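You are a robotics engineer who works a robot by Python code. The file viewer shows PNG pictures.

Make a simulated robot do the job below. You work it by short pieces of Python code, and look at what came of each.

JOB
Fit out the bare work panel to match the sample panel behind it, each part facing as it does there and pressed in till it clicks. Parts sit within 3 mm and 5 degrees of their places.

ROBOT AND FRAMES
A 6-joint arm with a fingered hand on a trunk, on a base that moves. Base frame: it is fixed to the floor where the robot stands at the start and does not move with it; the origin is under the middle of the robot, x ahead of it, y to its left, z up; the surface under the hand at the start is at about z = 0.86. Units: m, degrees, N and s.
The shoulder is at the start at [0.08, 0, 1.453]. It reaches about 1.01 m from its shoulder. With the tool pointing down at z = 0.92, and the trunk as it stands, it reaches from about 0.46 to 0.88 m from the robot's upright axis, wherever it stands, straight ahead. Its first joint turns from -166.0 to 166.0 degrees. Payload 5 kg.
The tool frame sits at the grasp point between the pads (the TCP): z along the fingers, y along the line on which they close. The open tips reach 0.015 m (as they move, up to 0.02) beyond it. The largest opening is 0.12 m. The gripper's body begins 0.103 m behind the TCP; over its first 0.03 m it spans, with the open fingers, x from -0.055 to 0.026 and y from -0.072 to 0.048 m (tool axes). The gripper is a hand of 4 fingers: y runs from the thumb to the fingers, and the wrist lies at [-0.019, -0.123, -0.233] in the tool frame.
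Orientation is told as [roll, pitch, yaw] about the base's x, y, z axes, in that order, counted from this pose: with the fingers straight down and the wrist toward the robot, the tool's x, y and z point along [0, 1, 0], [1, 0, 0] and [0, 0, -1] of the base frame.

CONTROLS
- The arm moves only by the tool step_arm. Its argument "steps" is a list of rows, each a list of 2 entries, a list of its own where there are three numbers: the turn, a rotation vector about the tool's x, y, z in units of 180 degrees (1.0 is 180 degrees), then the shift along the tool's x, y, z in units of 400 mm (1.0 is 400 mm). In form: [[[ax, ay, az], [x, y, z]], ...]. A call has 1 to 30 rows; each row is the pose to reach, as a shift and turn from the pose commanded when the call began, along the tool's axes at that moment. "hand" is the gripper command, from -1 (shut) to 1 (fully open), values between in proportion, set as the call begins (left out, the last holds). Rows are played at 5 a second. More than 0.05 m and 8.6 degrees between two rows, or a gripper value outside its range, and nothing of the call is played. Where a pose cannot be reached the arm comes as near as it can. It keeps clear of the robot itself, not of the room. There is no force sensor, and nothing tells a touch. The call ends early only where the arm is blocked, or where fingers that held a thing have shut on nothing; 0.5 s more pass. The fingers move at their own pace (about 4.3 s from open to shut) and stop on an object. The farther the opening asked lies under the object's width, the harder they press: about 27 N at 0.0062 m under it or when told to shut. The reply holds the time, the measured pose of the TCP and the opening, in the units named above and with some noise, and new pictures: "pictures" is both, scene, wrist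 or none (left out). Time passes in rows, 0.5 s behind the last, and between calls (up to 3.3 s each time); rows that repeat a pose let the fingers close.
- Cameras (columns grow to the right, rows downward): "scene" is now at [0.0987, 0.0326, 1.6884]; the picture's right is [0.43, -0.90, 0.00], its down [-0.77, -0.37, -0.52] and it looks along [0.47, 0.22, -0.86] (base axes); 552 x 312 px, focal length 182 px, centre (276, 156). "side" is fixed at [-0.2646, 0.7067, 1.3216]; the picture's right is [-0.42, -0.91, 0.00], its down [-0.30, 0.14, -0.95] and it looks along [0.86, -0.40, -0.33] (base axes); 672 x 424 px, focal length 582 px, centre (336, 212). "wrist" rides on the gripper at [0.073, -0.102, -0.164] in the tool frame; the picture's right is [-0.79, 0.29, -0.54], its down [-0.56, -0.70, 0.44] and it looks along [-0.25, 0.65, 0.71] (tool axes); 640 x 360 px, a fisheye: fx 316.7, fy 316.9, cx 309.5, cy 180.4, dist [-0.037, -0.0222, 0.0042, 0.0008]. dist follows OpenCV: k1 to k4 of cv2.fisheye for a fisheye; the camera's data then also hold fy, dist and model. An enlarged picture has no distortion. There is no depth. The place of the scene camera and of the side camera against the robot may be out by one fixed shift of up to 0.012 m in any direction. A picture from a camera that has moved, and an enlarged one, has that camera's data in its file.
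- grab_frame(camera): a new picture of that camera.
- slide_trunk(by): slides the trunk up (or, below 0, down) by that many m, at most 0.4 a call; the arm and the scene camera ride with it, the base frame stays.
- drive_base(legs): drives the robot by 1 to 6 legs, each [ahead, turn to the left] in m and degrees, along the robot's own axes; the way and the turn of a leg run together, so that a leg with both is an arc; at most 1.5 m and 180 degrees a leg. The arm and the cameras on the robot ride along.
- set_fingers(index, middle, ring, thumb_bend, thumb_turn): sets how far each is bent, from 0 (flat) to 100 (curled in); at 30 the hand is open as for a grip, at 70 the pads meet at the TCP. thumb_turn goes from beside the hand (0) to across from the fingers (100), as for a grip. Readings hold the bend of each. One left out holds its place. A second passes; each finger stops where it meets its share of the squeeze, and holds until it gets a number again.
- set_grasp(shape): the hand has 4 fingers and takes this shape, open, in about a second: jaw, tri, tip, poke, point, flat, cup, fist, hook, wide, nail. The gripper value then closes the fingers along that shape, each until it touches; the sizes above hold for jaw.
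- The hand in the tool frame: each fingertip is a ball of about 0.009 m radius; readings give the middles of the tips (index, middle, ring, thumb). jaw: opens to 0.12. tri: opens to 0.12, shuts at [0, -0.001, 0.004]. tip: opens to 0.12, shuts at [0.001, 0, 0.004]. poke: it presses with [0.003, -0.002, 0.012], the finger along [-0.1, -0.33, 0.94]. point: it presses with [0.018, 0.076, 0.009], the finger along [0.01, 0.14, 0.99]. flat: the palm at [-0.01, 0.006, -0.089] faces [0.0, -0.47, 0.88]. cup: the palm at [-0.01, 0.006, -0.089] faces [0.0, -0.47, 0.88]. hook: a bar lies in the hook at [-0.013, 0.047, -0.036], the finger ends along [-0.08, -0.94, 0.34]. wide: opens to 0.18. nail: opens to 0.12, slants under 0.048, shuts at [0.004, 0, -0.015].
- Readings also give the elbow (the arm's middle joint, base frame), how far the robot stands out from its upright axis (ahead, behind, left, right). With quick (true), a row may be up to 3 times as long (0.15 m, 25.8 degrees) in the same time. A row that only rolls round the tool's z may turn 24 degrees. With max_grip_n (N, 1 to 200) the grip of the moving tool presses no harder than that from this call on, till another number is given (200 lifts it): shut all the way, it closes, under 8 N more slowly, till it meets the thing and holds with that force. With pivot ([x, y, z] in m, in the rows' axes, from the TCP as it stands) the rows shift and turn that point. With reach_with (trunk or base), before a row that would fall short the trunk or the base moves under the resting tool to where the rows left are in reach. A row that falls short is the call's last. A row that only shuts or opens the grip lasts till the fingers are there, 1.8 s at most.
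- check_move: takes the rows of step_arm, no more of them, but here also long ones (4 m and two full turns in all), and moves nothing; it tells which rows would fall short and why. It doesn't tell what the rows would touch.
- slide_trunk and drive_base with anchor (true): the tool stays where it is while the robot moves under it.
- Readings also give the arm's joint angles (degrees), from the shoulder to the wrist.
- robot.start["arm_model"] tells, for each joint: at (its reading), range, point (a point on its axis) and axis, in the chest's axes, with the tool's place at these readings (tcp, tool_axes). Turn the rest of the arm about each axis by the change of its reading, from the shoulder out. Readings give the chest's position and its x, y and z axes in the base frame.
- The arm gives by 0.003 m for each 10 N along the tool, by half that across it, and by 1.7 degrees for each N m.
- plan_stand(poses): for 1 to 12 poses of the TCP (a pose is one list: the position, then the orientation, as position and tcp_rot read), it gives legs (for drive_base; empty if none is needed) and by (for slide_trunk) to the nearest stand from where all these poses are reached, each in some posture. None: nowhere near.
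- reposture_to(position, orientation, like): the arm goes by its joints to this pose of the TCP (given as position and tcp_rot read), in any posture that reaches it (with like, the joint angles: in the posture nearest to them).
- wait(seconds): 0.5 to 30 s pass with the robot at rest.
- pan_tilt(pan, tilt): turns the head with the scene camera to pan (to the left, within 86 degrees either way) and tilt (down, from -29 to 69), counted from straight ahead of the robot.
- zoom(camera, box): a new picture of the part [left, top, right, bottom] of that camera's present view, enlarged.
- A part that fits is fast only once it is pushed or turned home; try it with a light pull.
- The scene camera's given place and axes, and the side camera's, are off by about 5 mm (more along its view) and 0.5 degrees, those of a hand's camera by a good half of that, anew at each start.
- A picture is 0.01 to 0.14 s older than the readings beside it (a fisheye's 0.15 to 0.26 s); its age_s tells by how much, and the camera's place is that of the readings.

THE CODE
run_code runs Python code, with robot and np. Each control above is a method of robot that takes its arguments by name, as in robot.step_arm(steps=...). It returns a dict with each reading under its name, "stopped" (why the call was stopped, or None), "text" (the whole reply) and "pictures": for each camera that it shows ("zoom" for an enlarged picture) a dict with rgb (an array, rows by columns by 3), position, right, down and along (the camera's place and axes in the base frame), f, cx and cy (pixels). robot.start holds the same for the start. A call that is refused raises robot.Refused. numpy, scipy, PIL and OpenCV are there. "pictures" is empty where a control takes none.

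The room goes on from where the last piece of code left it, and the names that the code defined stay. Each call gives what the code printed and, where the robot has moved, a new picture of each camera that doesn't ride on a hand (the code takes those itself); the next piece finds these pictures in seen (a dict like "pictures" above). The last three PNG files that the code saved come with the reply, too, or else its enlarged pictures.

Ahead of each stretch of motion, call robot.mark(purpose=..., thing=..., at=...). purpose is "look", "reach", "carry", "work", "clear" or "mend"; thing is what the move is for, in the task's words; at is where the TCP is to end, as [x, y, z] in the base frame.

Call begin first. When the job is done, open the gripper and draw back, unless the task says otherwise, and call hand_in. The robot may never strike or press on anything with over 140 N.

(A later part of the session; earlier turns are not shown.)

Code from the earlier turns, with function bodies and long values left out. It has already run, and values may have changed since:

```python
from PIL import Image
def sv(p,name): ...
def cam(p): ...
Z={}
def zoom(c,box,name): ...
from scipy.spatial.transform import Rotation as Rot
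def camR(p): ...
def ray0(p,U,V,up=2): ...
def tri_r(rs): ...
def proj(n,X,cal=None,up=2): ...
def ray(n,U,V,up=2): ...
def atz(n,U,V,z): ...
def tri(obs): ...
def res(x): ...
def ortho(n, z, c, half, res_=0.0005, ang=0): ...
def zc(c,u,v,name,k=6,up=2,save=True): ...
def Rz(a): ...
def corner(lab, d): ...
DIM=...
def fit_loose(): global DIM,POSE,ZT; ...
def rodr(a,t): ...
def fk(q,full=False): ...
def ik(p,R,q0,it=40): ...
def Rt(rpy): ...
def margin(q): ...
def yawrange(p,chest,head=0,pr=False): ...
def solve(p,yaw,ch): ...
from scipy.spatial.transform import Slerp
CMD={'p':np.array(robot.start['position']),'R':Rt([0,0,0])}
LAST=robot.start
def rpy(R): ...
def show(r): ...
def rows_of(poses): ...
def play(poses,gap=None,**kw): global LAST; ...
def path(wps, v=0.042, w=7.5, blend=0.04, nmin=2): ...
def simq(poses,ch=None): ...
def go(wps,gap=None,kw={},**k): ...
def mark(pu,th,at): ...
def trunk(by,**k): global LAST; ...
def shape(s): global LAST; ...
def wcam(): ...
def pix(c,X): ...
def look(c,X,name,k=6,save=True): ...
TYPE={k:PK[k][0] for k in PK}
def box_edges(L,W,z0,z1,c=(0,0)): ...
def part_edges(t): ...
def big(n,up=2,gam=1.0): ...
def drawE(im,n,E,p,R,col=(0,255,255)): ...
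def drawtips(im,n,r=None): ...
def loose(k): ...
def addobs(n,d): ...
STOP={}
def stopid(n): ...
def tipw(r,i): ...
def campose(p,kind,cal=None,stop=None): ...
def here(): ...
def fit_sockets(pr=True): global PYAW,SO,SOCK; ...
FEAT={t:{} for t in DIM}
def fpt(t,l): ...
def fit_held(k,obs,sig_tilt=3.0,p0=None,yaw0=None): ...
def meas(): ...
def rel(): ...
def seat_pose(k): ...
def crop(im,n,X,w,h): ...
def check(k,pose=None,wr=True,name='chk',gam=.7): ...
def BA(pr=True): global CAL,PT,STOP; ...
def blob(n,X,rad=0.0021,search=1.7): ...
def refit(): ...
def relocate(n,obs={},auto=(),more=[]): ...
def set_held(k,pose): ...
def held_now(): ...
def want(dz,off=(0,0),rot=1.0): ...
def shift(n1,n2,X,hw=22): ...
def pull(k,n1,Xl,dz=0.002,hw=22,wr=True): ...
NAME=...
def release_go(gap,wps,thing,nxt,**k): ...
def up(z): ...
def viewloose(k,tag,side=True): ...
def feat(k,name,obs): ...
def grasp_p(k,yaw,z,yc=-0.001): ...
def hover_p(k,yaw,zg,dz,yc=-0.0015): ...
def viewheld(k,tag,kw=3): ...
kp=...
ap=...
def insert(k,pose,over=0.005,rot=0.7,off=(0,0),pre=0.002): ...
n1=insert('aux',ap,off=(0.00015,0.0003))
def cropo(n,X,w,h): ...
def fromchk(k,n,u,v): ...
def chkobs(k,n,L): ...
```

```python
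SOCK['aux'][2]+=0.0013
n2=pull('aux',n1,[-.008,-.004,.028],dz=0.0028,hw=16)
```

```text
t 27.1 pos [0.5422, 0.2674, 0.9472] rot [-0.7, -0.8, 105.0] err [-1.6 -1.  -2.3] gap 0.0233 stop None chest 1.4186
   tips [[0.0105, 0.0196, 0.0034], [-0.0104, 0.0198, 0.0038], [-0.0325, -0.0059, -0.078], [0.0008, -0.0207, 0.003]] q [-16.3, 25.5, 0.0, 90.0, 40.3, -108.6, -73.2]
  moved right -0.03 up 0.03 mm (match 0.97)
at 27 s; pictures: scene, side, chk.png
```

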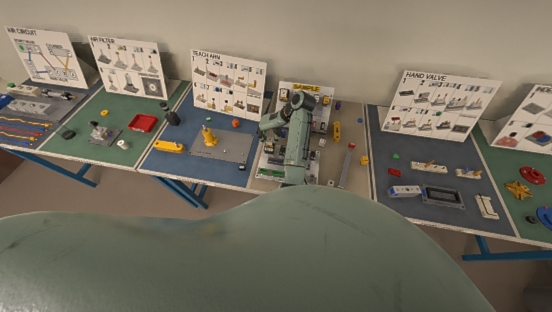

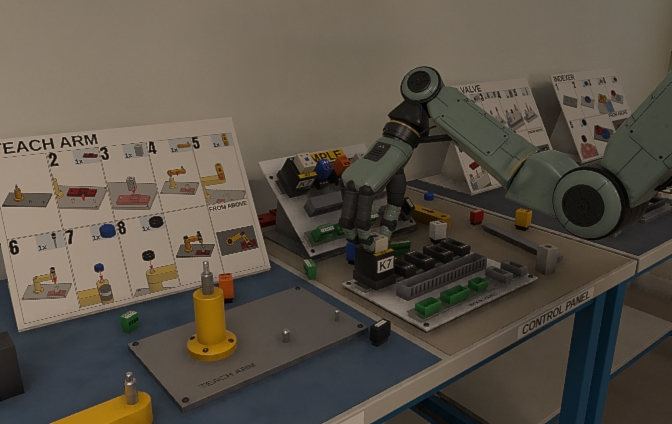

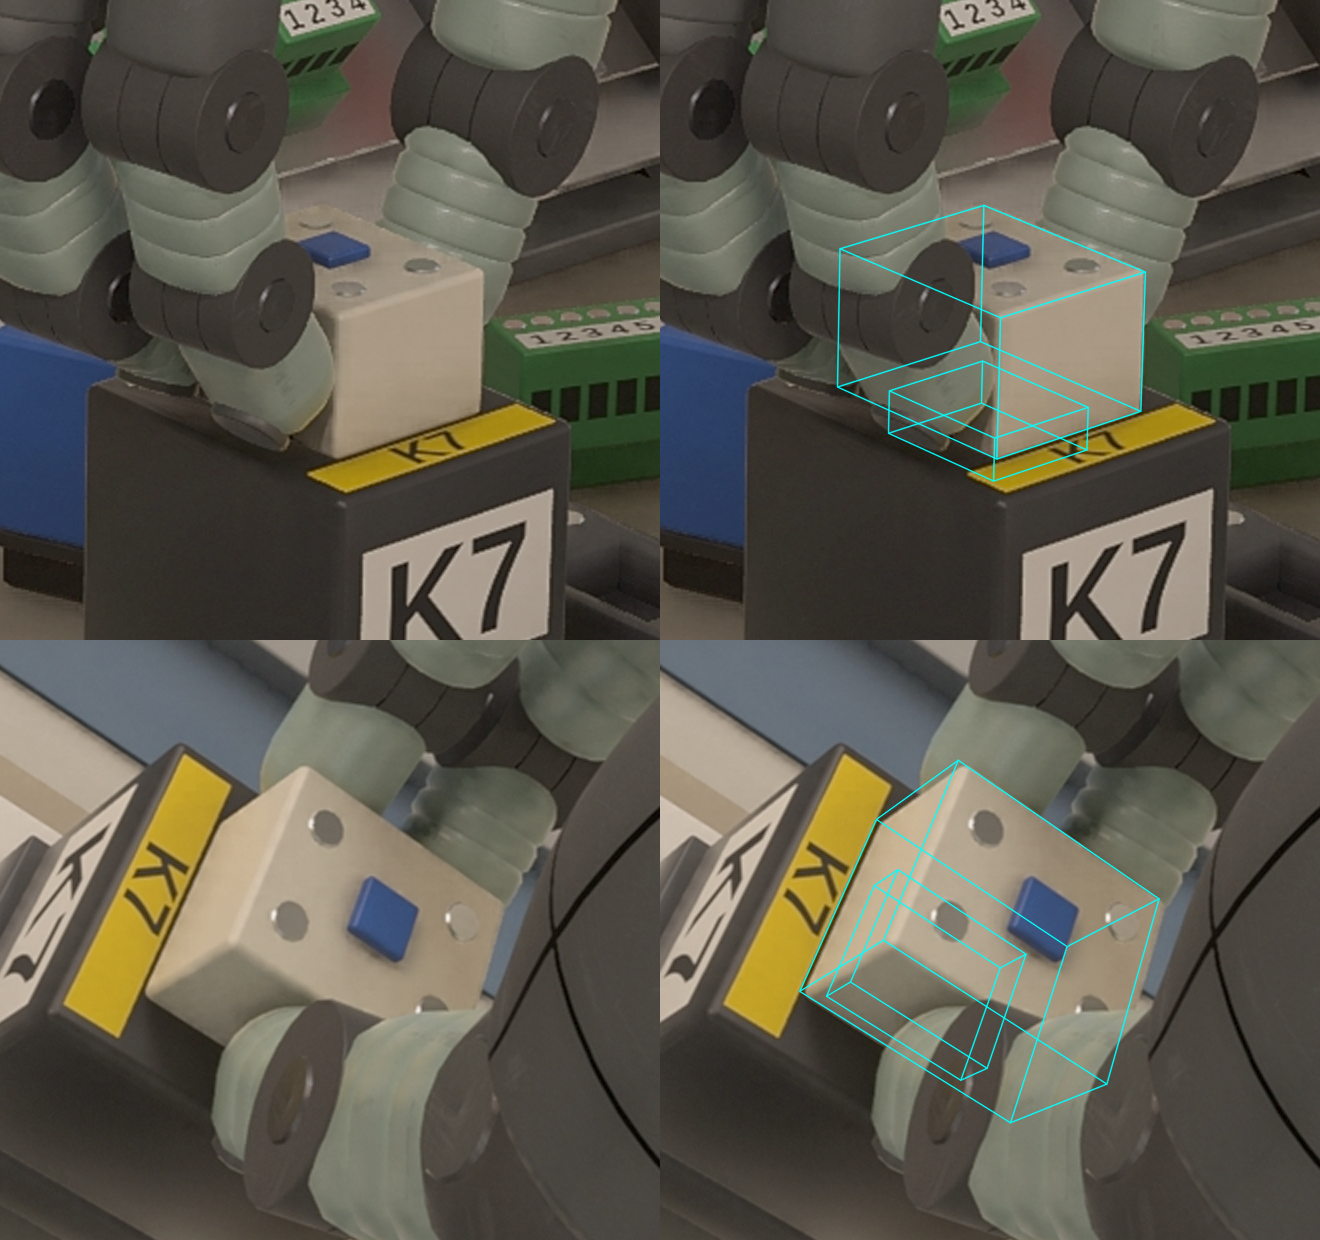

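```python
post=tri([('p5',684,82),('t2',319,188)])[0]; print(post)
g=np.r_[POSE['g4'][:2],0.876]; R=Rt([0,0,POSE['g4'][2]]); pt=R.T@(post-g); print(pt)
X=CMD['p']+CMD['R']@pt
look('side',X,'F',k=2,save=False); im=big('F',gam=.7)
drawE(im,'F',box_edges(.012,.012,-.06,0),X,np.eye(3)); Image.fromarray(im).save('F.png')
for ch in(1.36,1.35,1.34,1.33,1.32):
    q,ok=solve(g,40,ch); P=fk(q,True)[2]+[0,0,ch]; print(ch,np.round(q),ok,P[2],P[4],P[5])
```

```text
[0.4602 0.568  0.9942]
[-0.0015 -0.1523 -0.1182]
1.36 [-54.  65.  12. -13. -41.  21.] False [0.3061 0.312  1.2234] [0.4954 0.573  1.109 ] [0.5277 0.6    1.0531]
1.35 [-54.  61.  22. -11. -48.  19.] True [0.2999 0.3034 1.1867] [0.4955 0.5732 1.109 ] [0.5278 0.6002 1.0531]
1.34 [-54.  60.  27. -11. -51.  18.] True [0.2977 0.3004 1.1683] [0.4955 0.5732 1.109 ] [0.5278 0.6002 1.0531]
1.33 [-54.  59.  30. -11. -53.  18.] True [0.2964 0.2985 1.1535] [0.4955 0.5732 1.109 ] [0.5278 0.6002 1.0531]
1.32 [-54.  59.  33. -10. -55.  17.] True [0.2955 0.2974 1.1405] [0.4955 0.5732 1.109 ] [0.5278 0.6002 1.0531]
at 27 s; pictures: F.png
```

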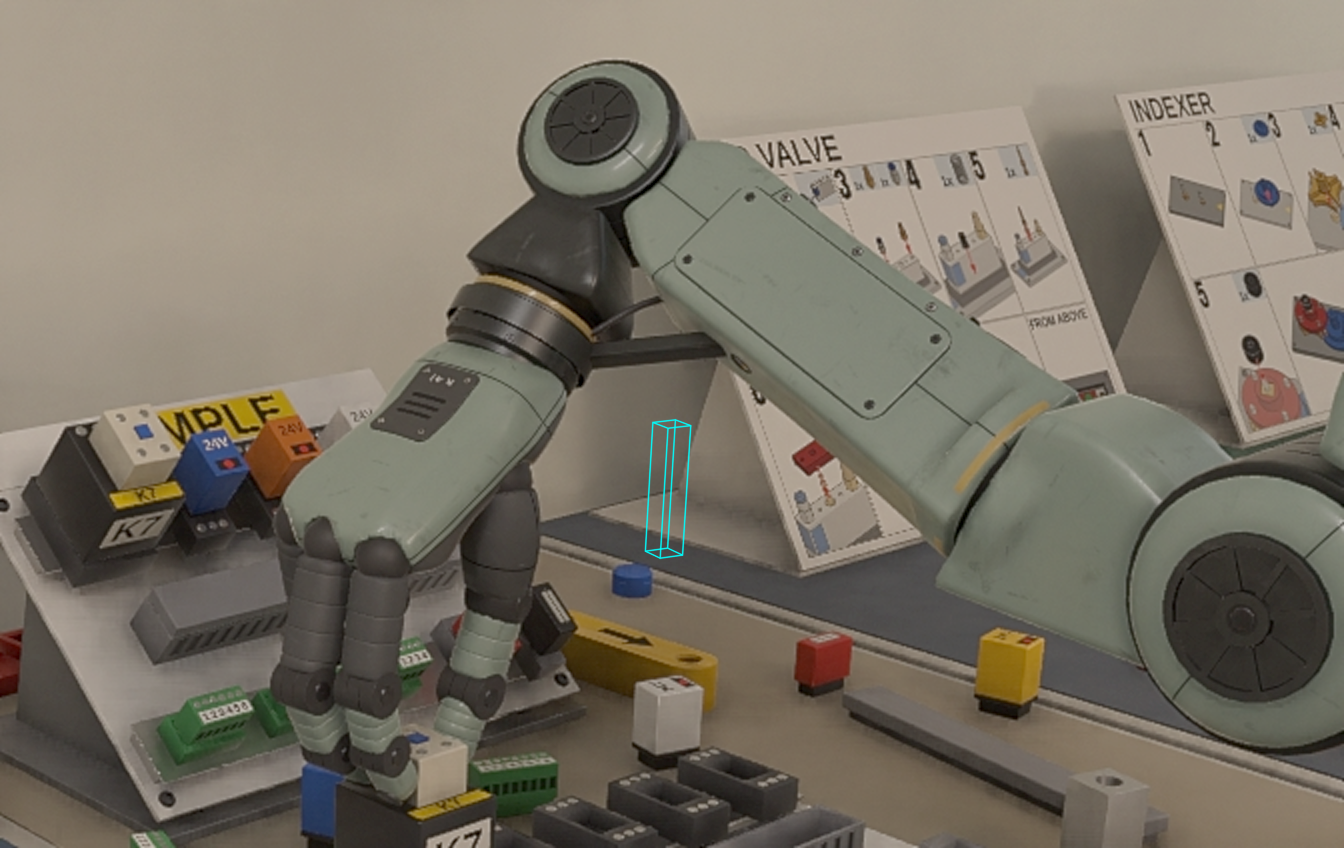

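```python
t=np.r_[CMD['p'][:2],0.99]
mark('clear',NAME['aux'],t); play(here(),gap=0.042)
go([up(0.972),(t,97)],v=0.03)
yg=POSE['g4'][2]; g=grasp_p('g4',yg,0.876)
mark('reach',NAME['g4'],g)
shape('tip')
go([([.585,.5,1.0],60),(np.r_[g[:2],0.998],yg)],gap=0.034)
trunk(-0.083)
viewloose('g4','G')
```

```text
t 28.5 pos [0.5452, 0.2674, 0.9502] rot [-0.8, -0.8, 104.9] err [ 1.4 -1.   0.7] gap 0.0415 stop None chest 1.4188
   tips [[0.012, 0.0305, 0.0053], [-0.011, 0.0301, 0.0054], [-0.0334, -0.0086, -0.0667], [0.0003, -0.0311, 0.004]] q [-16.3, 25.7, 0.0, 90.0, 40.3, -108.7, -73.1]
t 29.8 pos [0.5445, 0.2665, 0.9898] rot [0.0, -0.2, 97.1] err [ 0.7 -1.9 -0.2] gap 0.0415 stop None chest 1.4188
   tips [[0.012, 0.0305, 0.0053], [-0.0108, 0.0298, 0.0041], [-0.0328, -0.0084, -0.0659], [0.0003, -0.0311, 0.004]] q [-16.4, 26.0, 0.0, 97.1, 39.5, -110.6, -62.1]
t 30.7 pos [0.5446, 0.2669, 0.9902] rot [0.0, -0.2, 97.2] err [ 0.8 -1.5  0.2] gap 0.1079 stop None chest 1.4188
   tips [[0.001, 0.0674, 0.0032], [-0.0115, -0.0053, -0.0511], [-0.0328, -0.0084, -0.0659], [-0.0003, -0.0689, 0.003]] q [-16.5, 26.1, 0.0, 97.0, 39.5, -110.6, -62.1]
[31.0, 91.0, 95.0, 29.0, 99.0]
t 33.7 pos [0.5773, 0.667, 0.9971] rot [-0.1, 0.2, 39.9] err [ 1.1 -1.7 -0.9] gap 0.0312 stop None chest 1.4188
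   tips [[0.0011, 0.0268, 0.0051], [-0.0125, -0.004, -0.055], [-0.0331, -0.0084, -0.065], [0.0003, -0.0277, 0.0042]] q [-54.2, 58.4, 0.0, 37.0, -10.0, -59.8, 16.5]
t 35.2 pos [0.5772, 0.668, 0.9156] rot [-0.2, 0.0, 39.9] err [ 1.  -0.7  0.6] gap 0.0312 stop None chest 1.3343
   tips [[0.0011, 0.0268, 0.0051], [-0.0125, -0.004, -0.055], [-0.0331, -0.0084, -0.065], [0.0003, -0.0277, 0.0042]] q [-54.2, 58.2, 0.0, 37.6, -10.0, -60.1, 16.4]
at 35 s; pictures: scene, side, v.png
```

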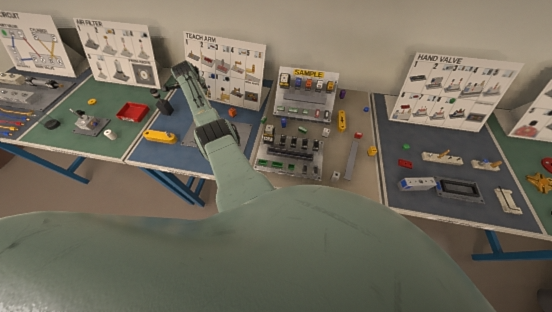

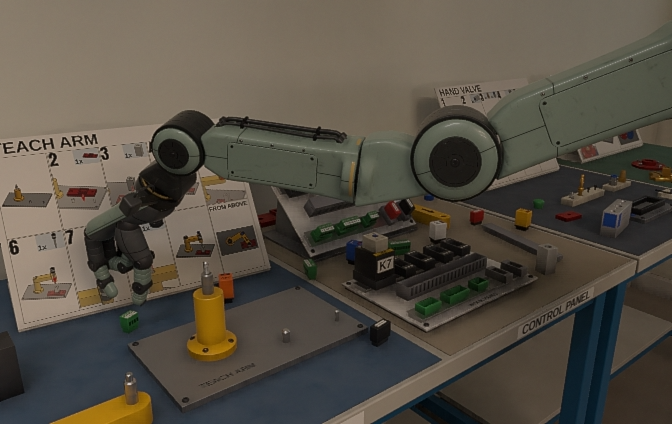

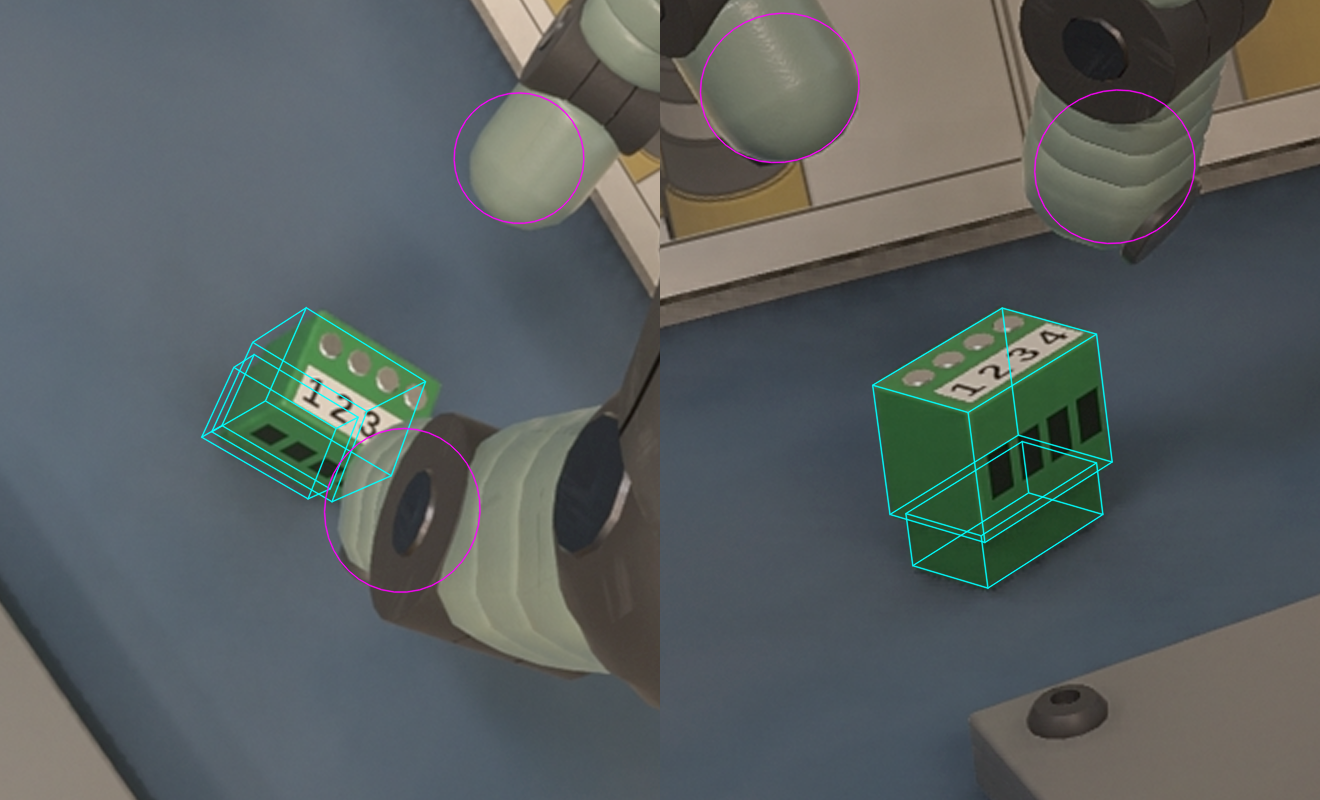

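```python
for nm,a,b in(('d1',(108,555),(150,407)),('d2',(139,538),(187,406)),('d3',(169,520),(223,406)),('d4',(199,502),(259,405)),('lFL',(160,582),(136,477)),('lBL',(126,570),(135,436)),('lBR',(243,502),(276,432)),('lFR',(277,513),(276,471))): feat('g4',nm,[('p1',*a),('A1',*b)])
BIAS=np.array([0.0008,-0.0011,-0.0002])
def grasp_p(k,yaw,z,yc=-0.0005,xc=0.0006): return np.r_[POSE[k][:2],z]-BIAS-Rt([0,0,yaw])@[xc,yc,0]
def hover_p(k,yaw,zg,dz,yc=-0.0007,xc=0.0006): return np.r_[SOCK[k][:2],SOCK[k][2]+zg-ZT+dz]-BIAS-Rt([0,0,yaw])@[xc,yc,0]
g=grasp_p('g4',yg,0.8752); mark('reach',NAME['g4'],g)
go([(g,yg)],v=0.018)
play(here(),gap=0)
viewloose('g4','G2')
```

```text
d1 [ 3.72  7.7  26.34] [0.02 0.02]
d2 [ 3.8   2.54 26.13] [0.06 0.06]
d3 [ 3.69 -2.5  26.2 ] [0.04 0.04]
d4 [ 3.76 -7.72 26.16] [0.05 0.05]
lFL [-6.79  9.65 26.08] [0.07 0.07]
lBL [-0.84  9.61 26.28] [0.18 0.18]
lBR [ -0.77 -10.26  25.95] [0.3 0.3]
lFR [-6.92 -9.91 26.03] [0.18 0.18]
t 36.8 pos [0.5761, 0.6658, 0.8747] rot [-0.2, 0.1, 39.9] err [ 0.3 -2.3 -0.7] gap 0.0312 stop None chest 1.3343
   tips [[0.0011, 0.0268, 0.0051], [-0.0125, -0.004, -0.055], [-0.0331, -0.0084, -0.065], [0.0003, -0.0277, 0.0042]] q [-54.2, 59.1, 0.0, 29.1, -11.0, -52.7, 18.1]
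t 38.3 pos [0.5762, 0.6659, 0.8748] rot [-0.2, 0.1, 39.9] err [ 0.4 -2.2 -0.6] gap 0.0097 stop None chest 1.3343
   tips [[0.0027, 0.0124, 0.0044], [-0.0115, -0.0051, -0.0616], [-0.0333, -0.0083, -0.0711], [-0.0011, -0.0155, 0.0022]] q [-54.2, 59.1, 0.0, 29.1, -11.0, -52.7, 18.1]
at 38 s; pictures: scene, side, v.png
```

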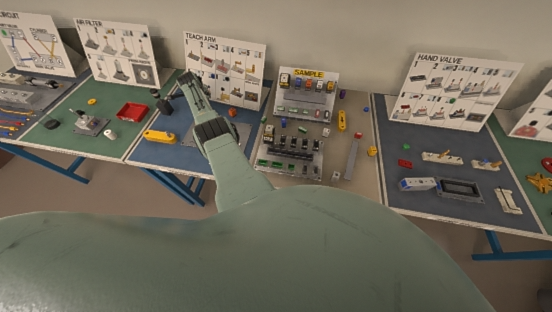

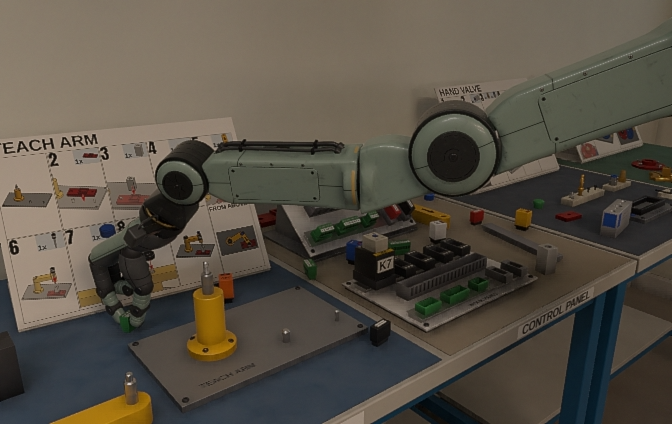

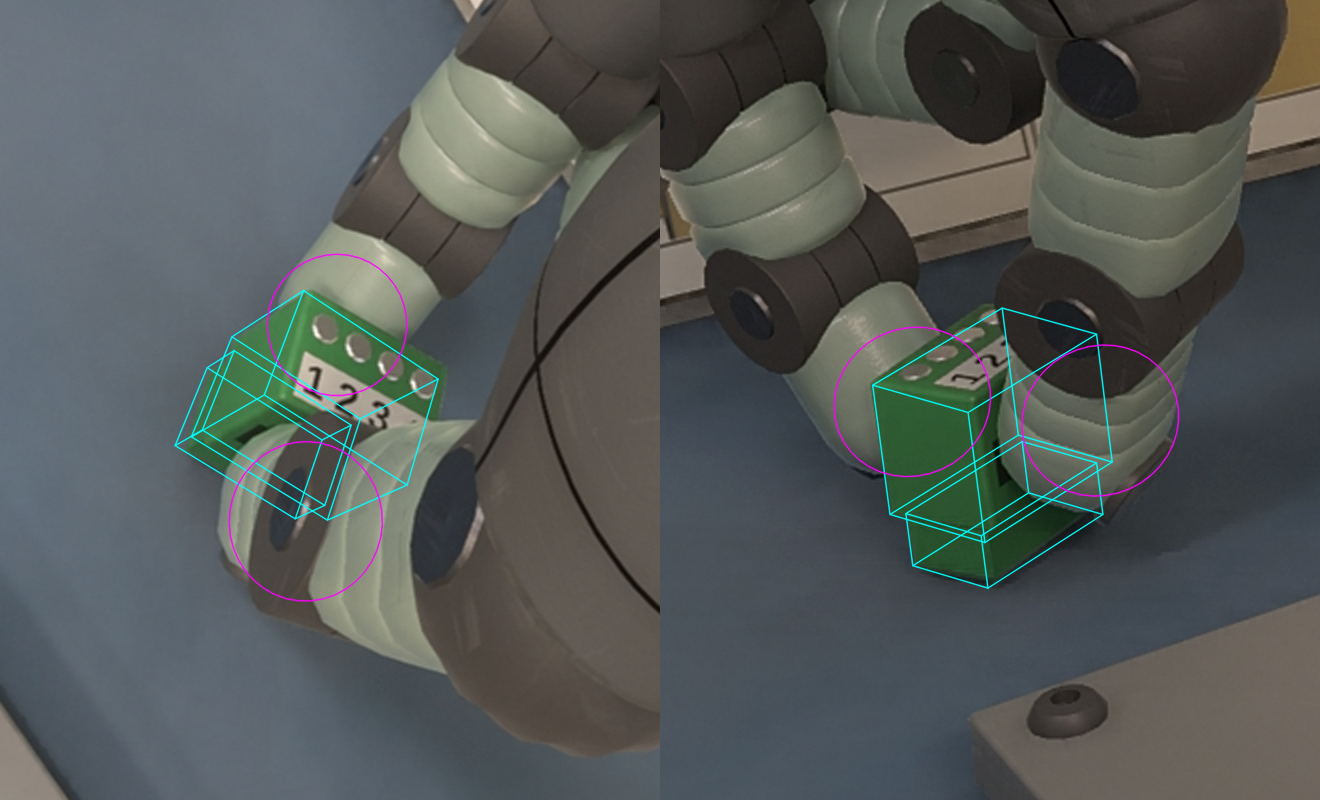

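```python
h=hover_p('g4',PYAW,0.8752,0.008); mark('carry',NAME['g4'],h)
trunk(0.142)
go([([.455,.16,.985],PYAW),(h,PYAW-2)],blend=0.05)
viewheld('g4','H')
```

```text
t 40.7 pos [0.5767, 0.6666, 1.0165] rot [-0.2, 0.1, 39.9] err [ 0.9 -1.5 -0.9] gap 0.0095 stop None chest 1.4769
   tips [[0.0027, 0.0124, 0.0044], [-0.0123, -0.003, -0.0691], [-0.0326, -0.0058, -0.0781], [-0.0004, -0.0147, 0.0028]] q [-54.1, 59.1, 0.0, 28.8, -11.0, -52.4, 18.1]
t 44.6 pos [0.4479, 0.1184, 0.9136] rot [0.1, -0.1, 12.8] err [-0.5 -0.5  1.1] gap 0.0095 stop None chest 1.4766
   tips [[0.0027, 0.0124, 0.0044], [-0.0123, -0.003, -0.0691], [-0.0326, -0.0058, -0.0781], [0.0017, -0.0152, 0.0032]] q [-15.8, -15.5, 0.0, 124.0, -1.8, -71.4, 3.0]
at 45 s; pictures: scene, side, Hw.png, Hs.png
```

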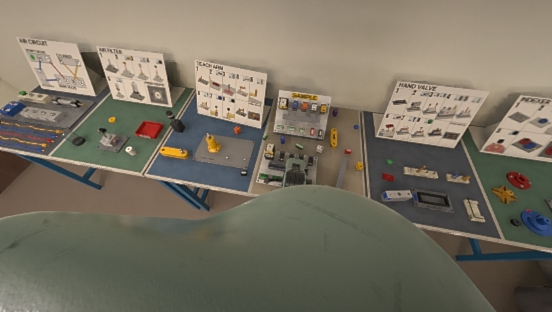

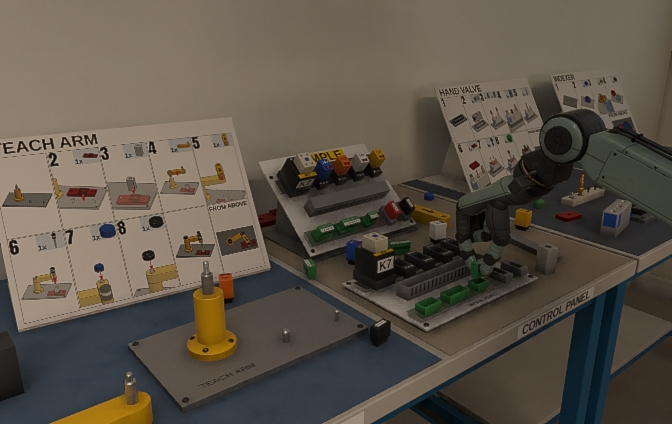

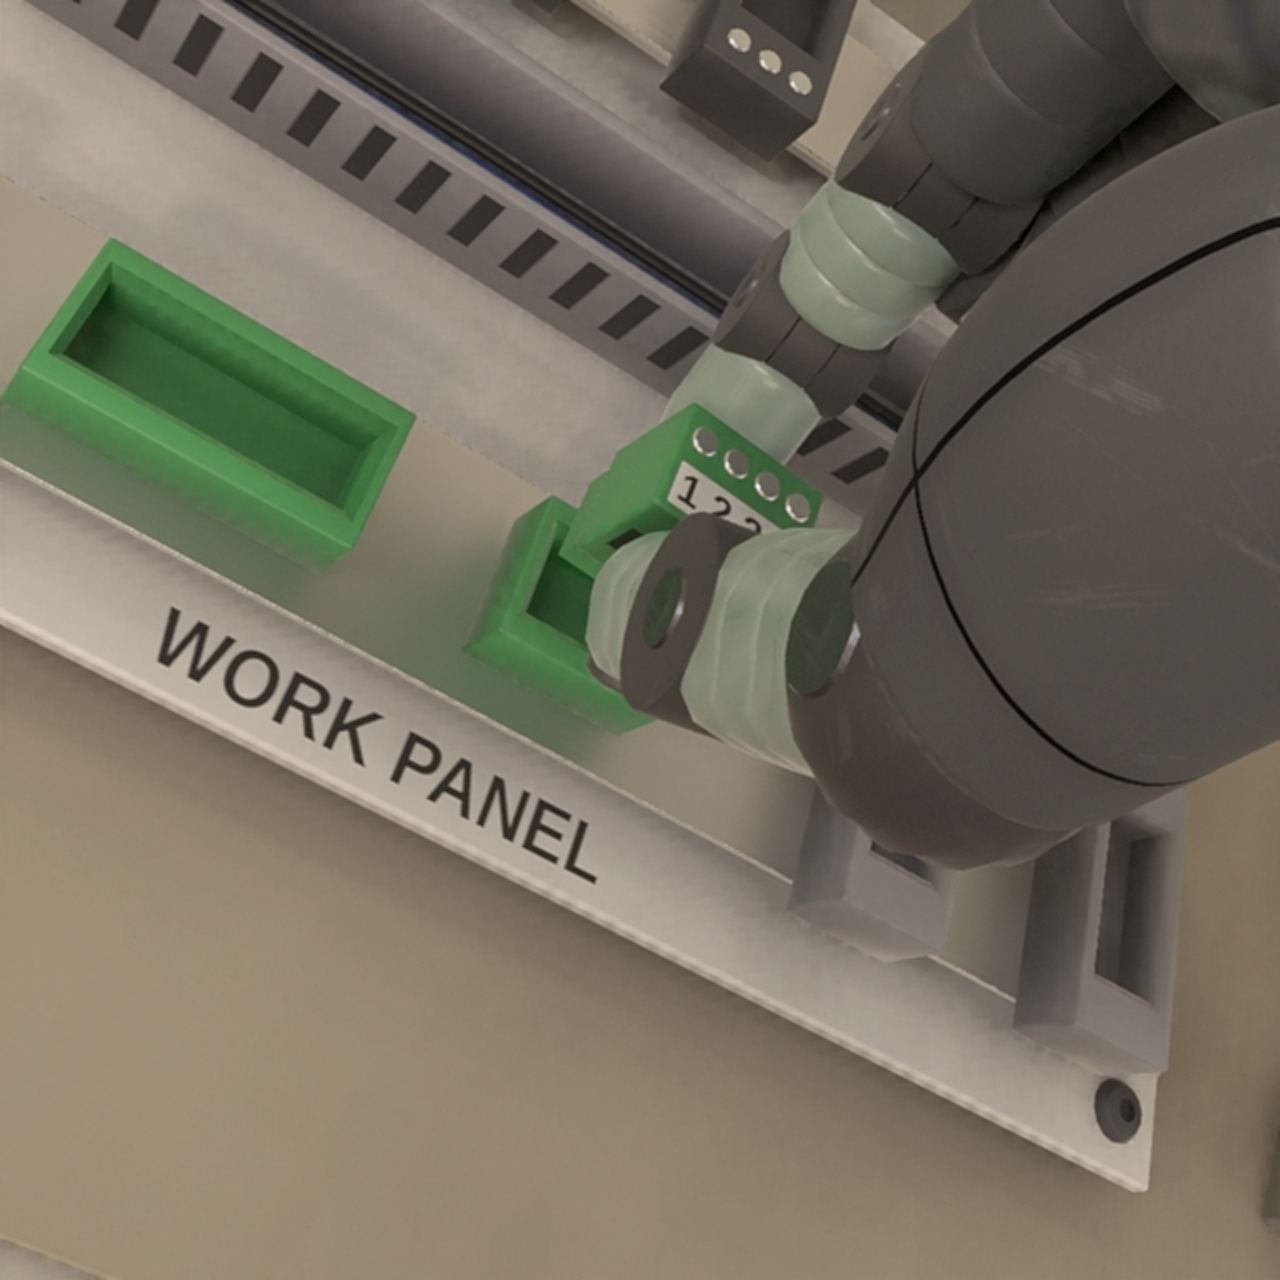

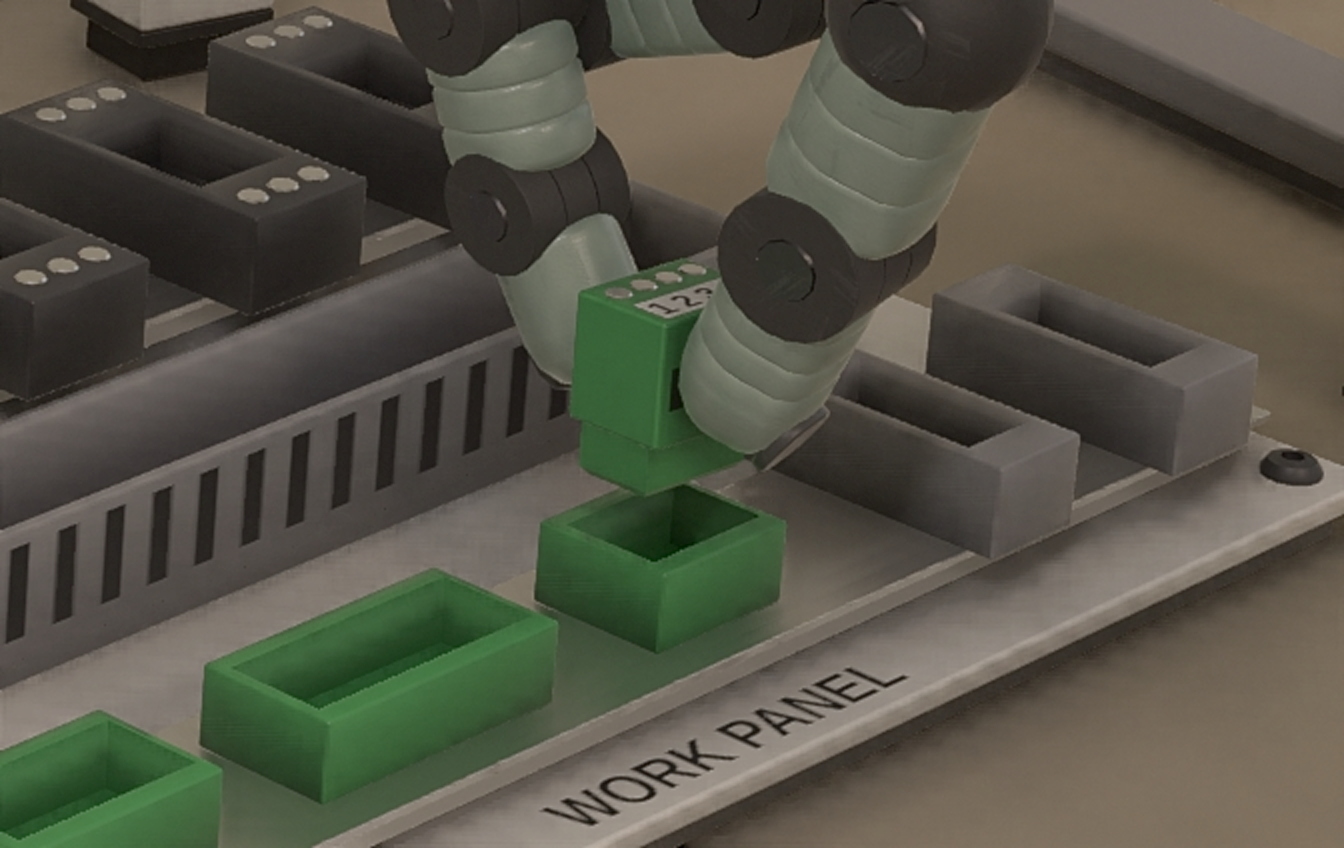

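```python
relocate('Hw',{'s3f':(770,61),'_g8BL':(111,238),'_g8BR':(417,416),'_g8FR':(353,547),'_g8FL':(22,364),'_g4BL':(553,495),'_g4FL':(494,626)})
X,e=tri([('Hw',1127,1111),('w3',1222,549)]); PT['FR']=X; print(X,e)
gp=fit_held('g4',[('Hw','d1',706,441),('Hw','d2',737,463),('Hw','d3',768,485),('Hw','d4',798,506),('Hw','lBL',684,460),('Hw','lFL',666,499),('Hs','d1',618,293),('Hs','d2',644,285),('Hs','d3',668,277),('Hs','d4',693,269),('Hs','lBL',639,305),('Hs','lFL',665,320),('Hs','bFL',656,449),('Hs','bBL',570,414),('Hs','fFL',645,497),('Hs','fBL',580,467),('Hs','tBL',578,291),('Hw','tBL',695,403),('Hw','fFL',558,552)],sig_tilt=6)
```

```text
reloc Hw ['s3f', '_g8BL', '_g8BR', '_g8FR', '_g8FL', '_g4BL', '_g4FL'] [ 0.45 -3.44 -2.77] [196.  143.2   0.2  -0.2  -0.5  -1.5  -1.2  -0.6  -1.    0.6  -2.5  -2.6   1.3  -0.5]
[ 0.4554 -0.0053  0.8654] [np.float64(0.0010931798602106032), np.float64(0.0010931798602105928)]
g4 foot vs socket (back,left,up) mm [ 1.13 -0.42  8.37] rot [ 0.89  3.07 -5.63] sd [0.31 0.33 0.15 0.67 0.72 1.1 ]
   res [  1  18  -1  19  -2  19  -2  20   0  18   1  16  -4  -2  -5  -1  -2   0  -1   0 -11  -1  -5  -2  -4  -1  -2   0   1  -4   0  -2  -4   0  -1  19   4  23]
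at 45 s; pictures: none, as the robot has not moved
```

```python
relocate('Hw',{'s2f':(770,61),'_g8BL':(111,238),'_g8BR':(417,416),'_g8FR':(353,547),'_g8FL':(22,364),'_g4BL':(553,495),'_g4FL':(494,626)})
X,e=tri([('Hw',1127,1111),('w3',1222,549)]); PT['FR']=X; print(X,e,PT['FL'])
OB=[('Hw','d1',706,441),('Hw','d2',737,463),('Hw','d3',768,485),('Hw','d4',798,506),('Hw','lBL',684,460),('Hw','lFL',666,499),('Hs','d1',618,293),('Hs','d2',644,285),('Hs','d3',668,277),('Hs','d4',693,269),('Hs','lBL',639,305),('Hs','lFL',665,320),('Hs','bFL',656,449),('Hs','bBL',570,414),('Hs','fFL',645,497),('Hs','fBL',580,467),('Hs','tBL',578,291),('Hw','tBL',695,403),('Hw','fFL',558,552)]
gp=fit_held('g4',OB,sig_tilt=6)
```

```text
reloc Hw ['s2f', '_g8BL', '_g8BR', '_g8FR', '_g8FL', '_g4BL', '_g4FL'] [ 0.29 -3.17 -0.3 ] [-1.4 -0.1  1.  -1.2  1.2 -0.7 -0.3  0.8 -1.3  0.  -0.3 -1.   2.8  1.8]
[ 0.4561 -0.0046  0.865 ] [np.float64(5.6789848694964395e-06), np.float64(5.678984869609329e-06)] [0.3883 0.2589 0.8649]
g4 foot vs socket (back,left,up) mm [0.33 0.73 8.96] rot [ 0.98  3.12 -5.38] sd [0.26 0.25 0.14 0.57 0.69 1.07]
   res [  1  21   0  23  -1  23  -1  25  -1  22   0  20  -5  -2  -5  -1  -3   0  -2   0 -11  -1  -5  -2  -4  -1  -2   0   1  -4  -1  -1  -4   0  -1  22   1  28]
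at 45 s; pictures: none, as the robot has not moved
```

```python
viewheld('g4','H2')
for n in('Hw','H2w','Hs','H2s'): print(n,cam(Z[n]))
print(np.abs(Z['Hw']['rgb'].astype(int)-Z['H2w']['rgb']).mean(),np.abs(Z['Hs']['rgb'].astype(int)-Z['H2s']['rgb']).mean())
```

```text
Hw {'position': array([0.3337, 0.1668, 1.0759]), 'right': array([ 0.4546, -0.7075,  0.541 ]), 'down': array([-0.5592, -0.6995, -0.445 ]), 'along': array([ 0.6933, -0.1002, -0.7137]), 'f': 784.1, 'cx': 363.4, 'cy': 93.7, 'age_s': 0.255}
H2w {'position': array([0.3337, 0.1668, 1.0759]), 'right': array([ 0.4546, -0.7075,  0.541 ]), 'down': array([-0.5592, -0.6995, -0.445 ]), 'along': array([ 0.6933, -0.1002, -0.7137]), 'f': 782.8, 'cx': 363.9, 'cy': 91.4, 'age_s': 0.255}
Hs {'position': array([-0.2646,  0.7067,  1.3216]), 'right': array([-0.419, -0.908,  0.   ]), 'down': array([-0.2951,  0.1362, -0.9457]), 'along': array([ 0.8587, -0.3962, -0.325 ]), 'f': 3493.1, 'cx': -522.2, 'cy': -152.3, 'age_s': 0.112}
H2s {'position': array([-0.2646,  0.7067,  1.3216]), 'right': array([-0.419, -0.908,  0.   ]), 'down': array([-0.2951,  0.1362, -0.9457]), 'along': array([ 0.8587, -0.3962, -0.325 ]), 'f': 3493.1, 'cx': -522.2, 'cy': -152.3, 'age_s': 0.112}
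5.5981201171875 0.799527132000599
at 45 s; pictures: H2w.png, H2s.png
```

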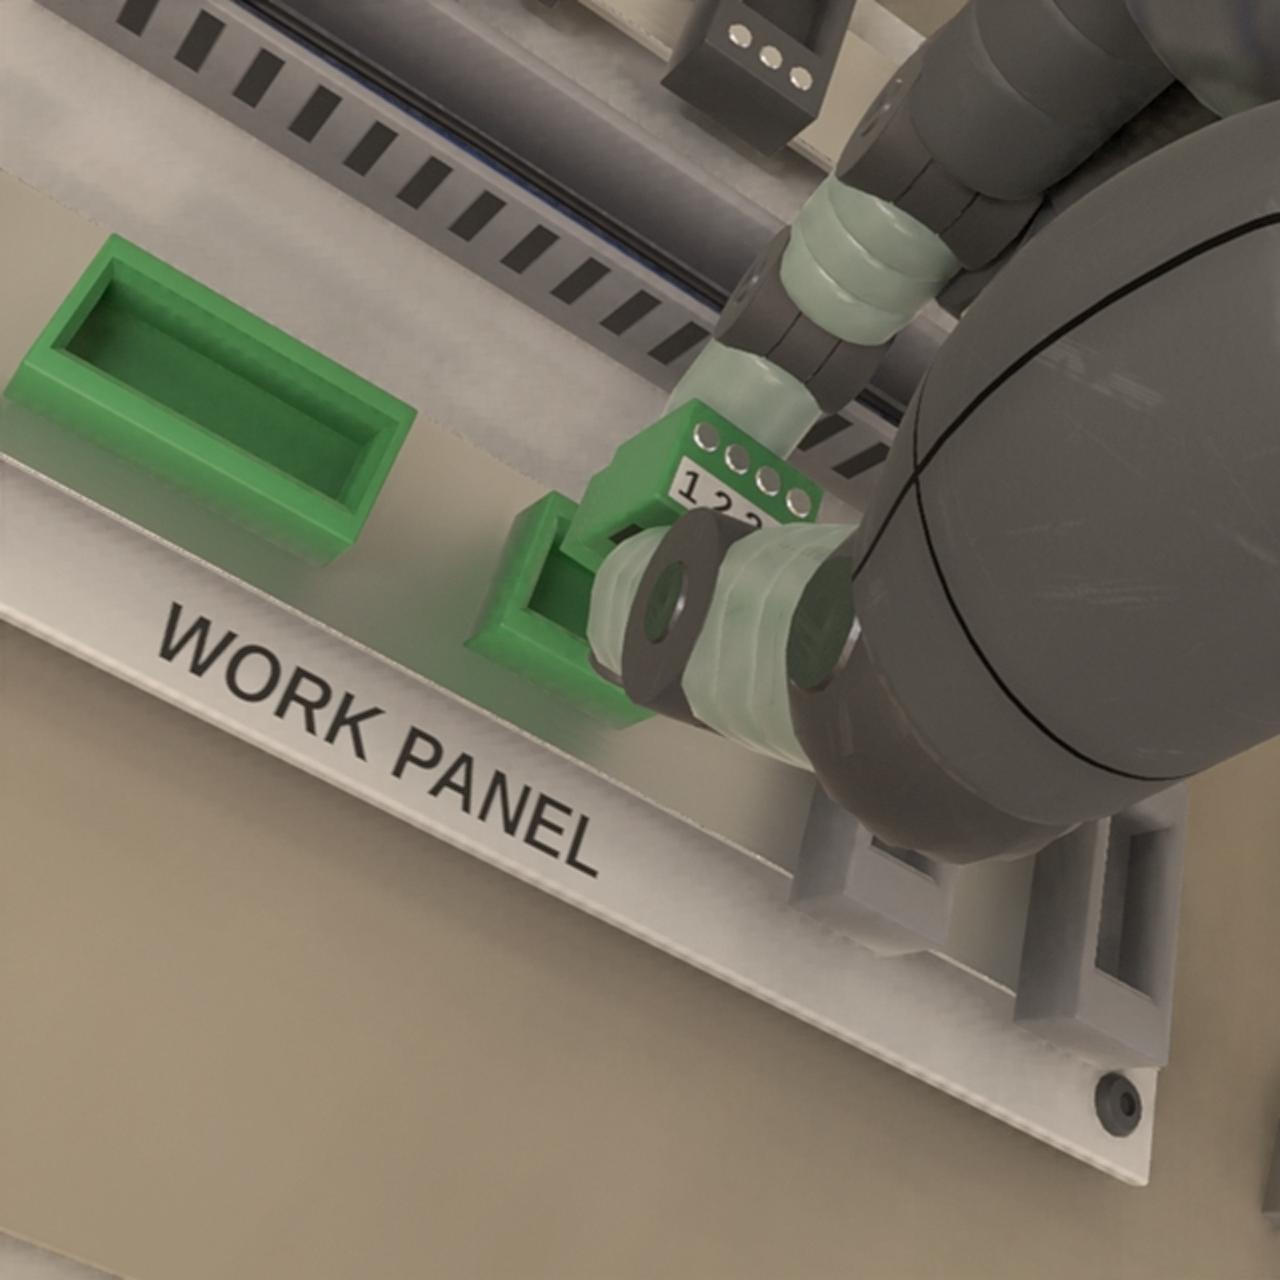

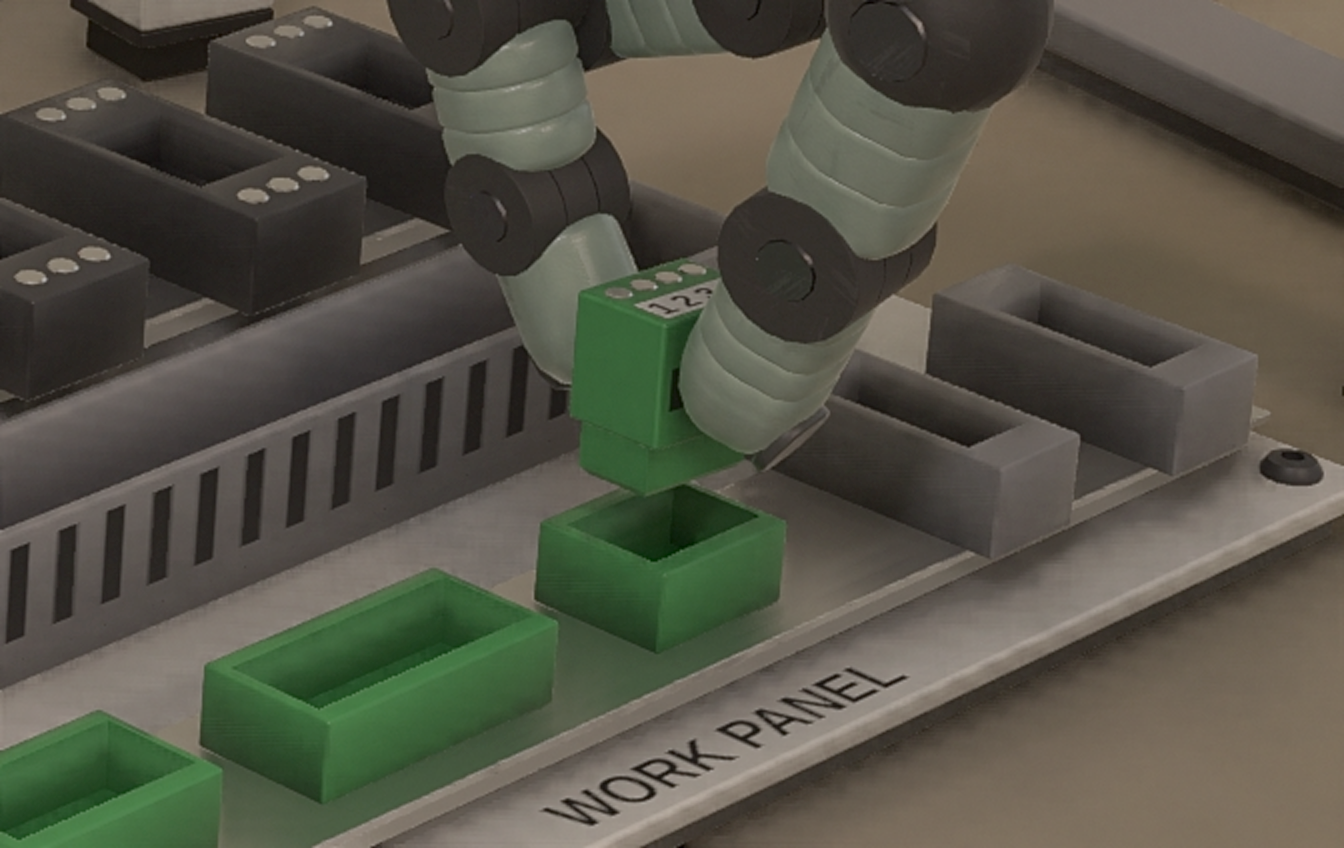

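```python
def settle():
    global LAST
    LAST=robot.wait(seconds=0.5); show(LAST)
settle(); viewheld('g4','H3')
```

```text
t 45.1 pos [0.4479, 0.1187, 0.9138] rot [0.0, -0.1, 12.7] err [-0.5 -0.2  1.3] gap 0.0095 stop None chest 1.4766
   tips [[0.0027, 0.0124, 0.0044], [-0.0123, -0.003, -0.0691], [-0.0326, -0.0058, -0.0781], [0.0017, -0.0152, 0.0032]] q [-15.9, -15.5, 0.0, 124.1, -2.0, -71.4, 3.2]
at 45 s; pictures: scene, side, H3w.png, H3s.png
```

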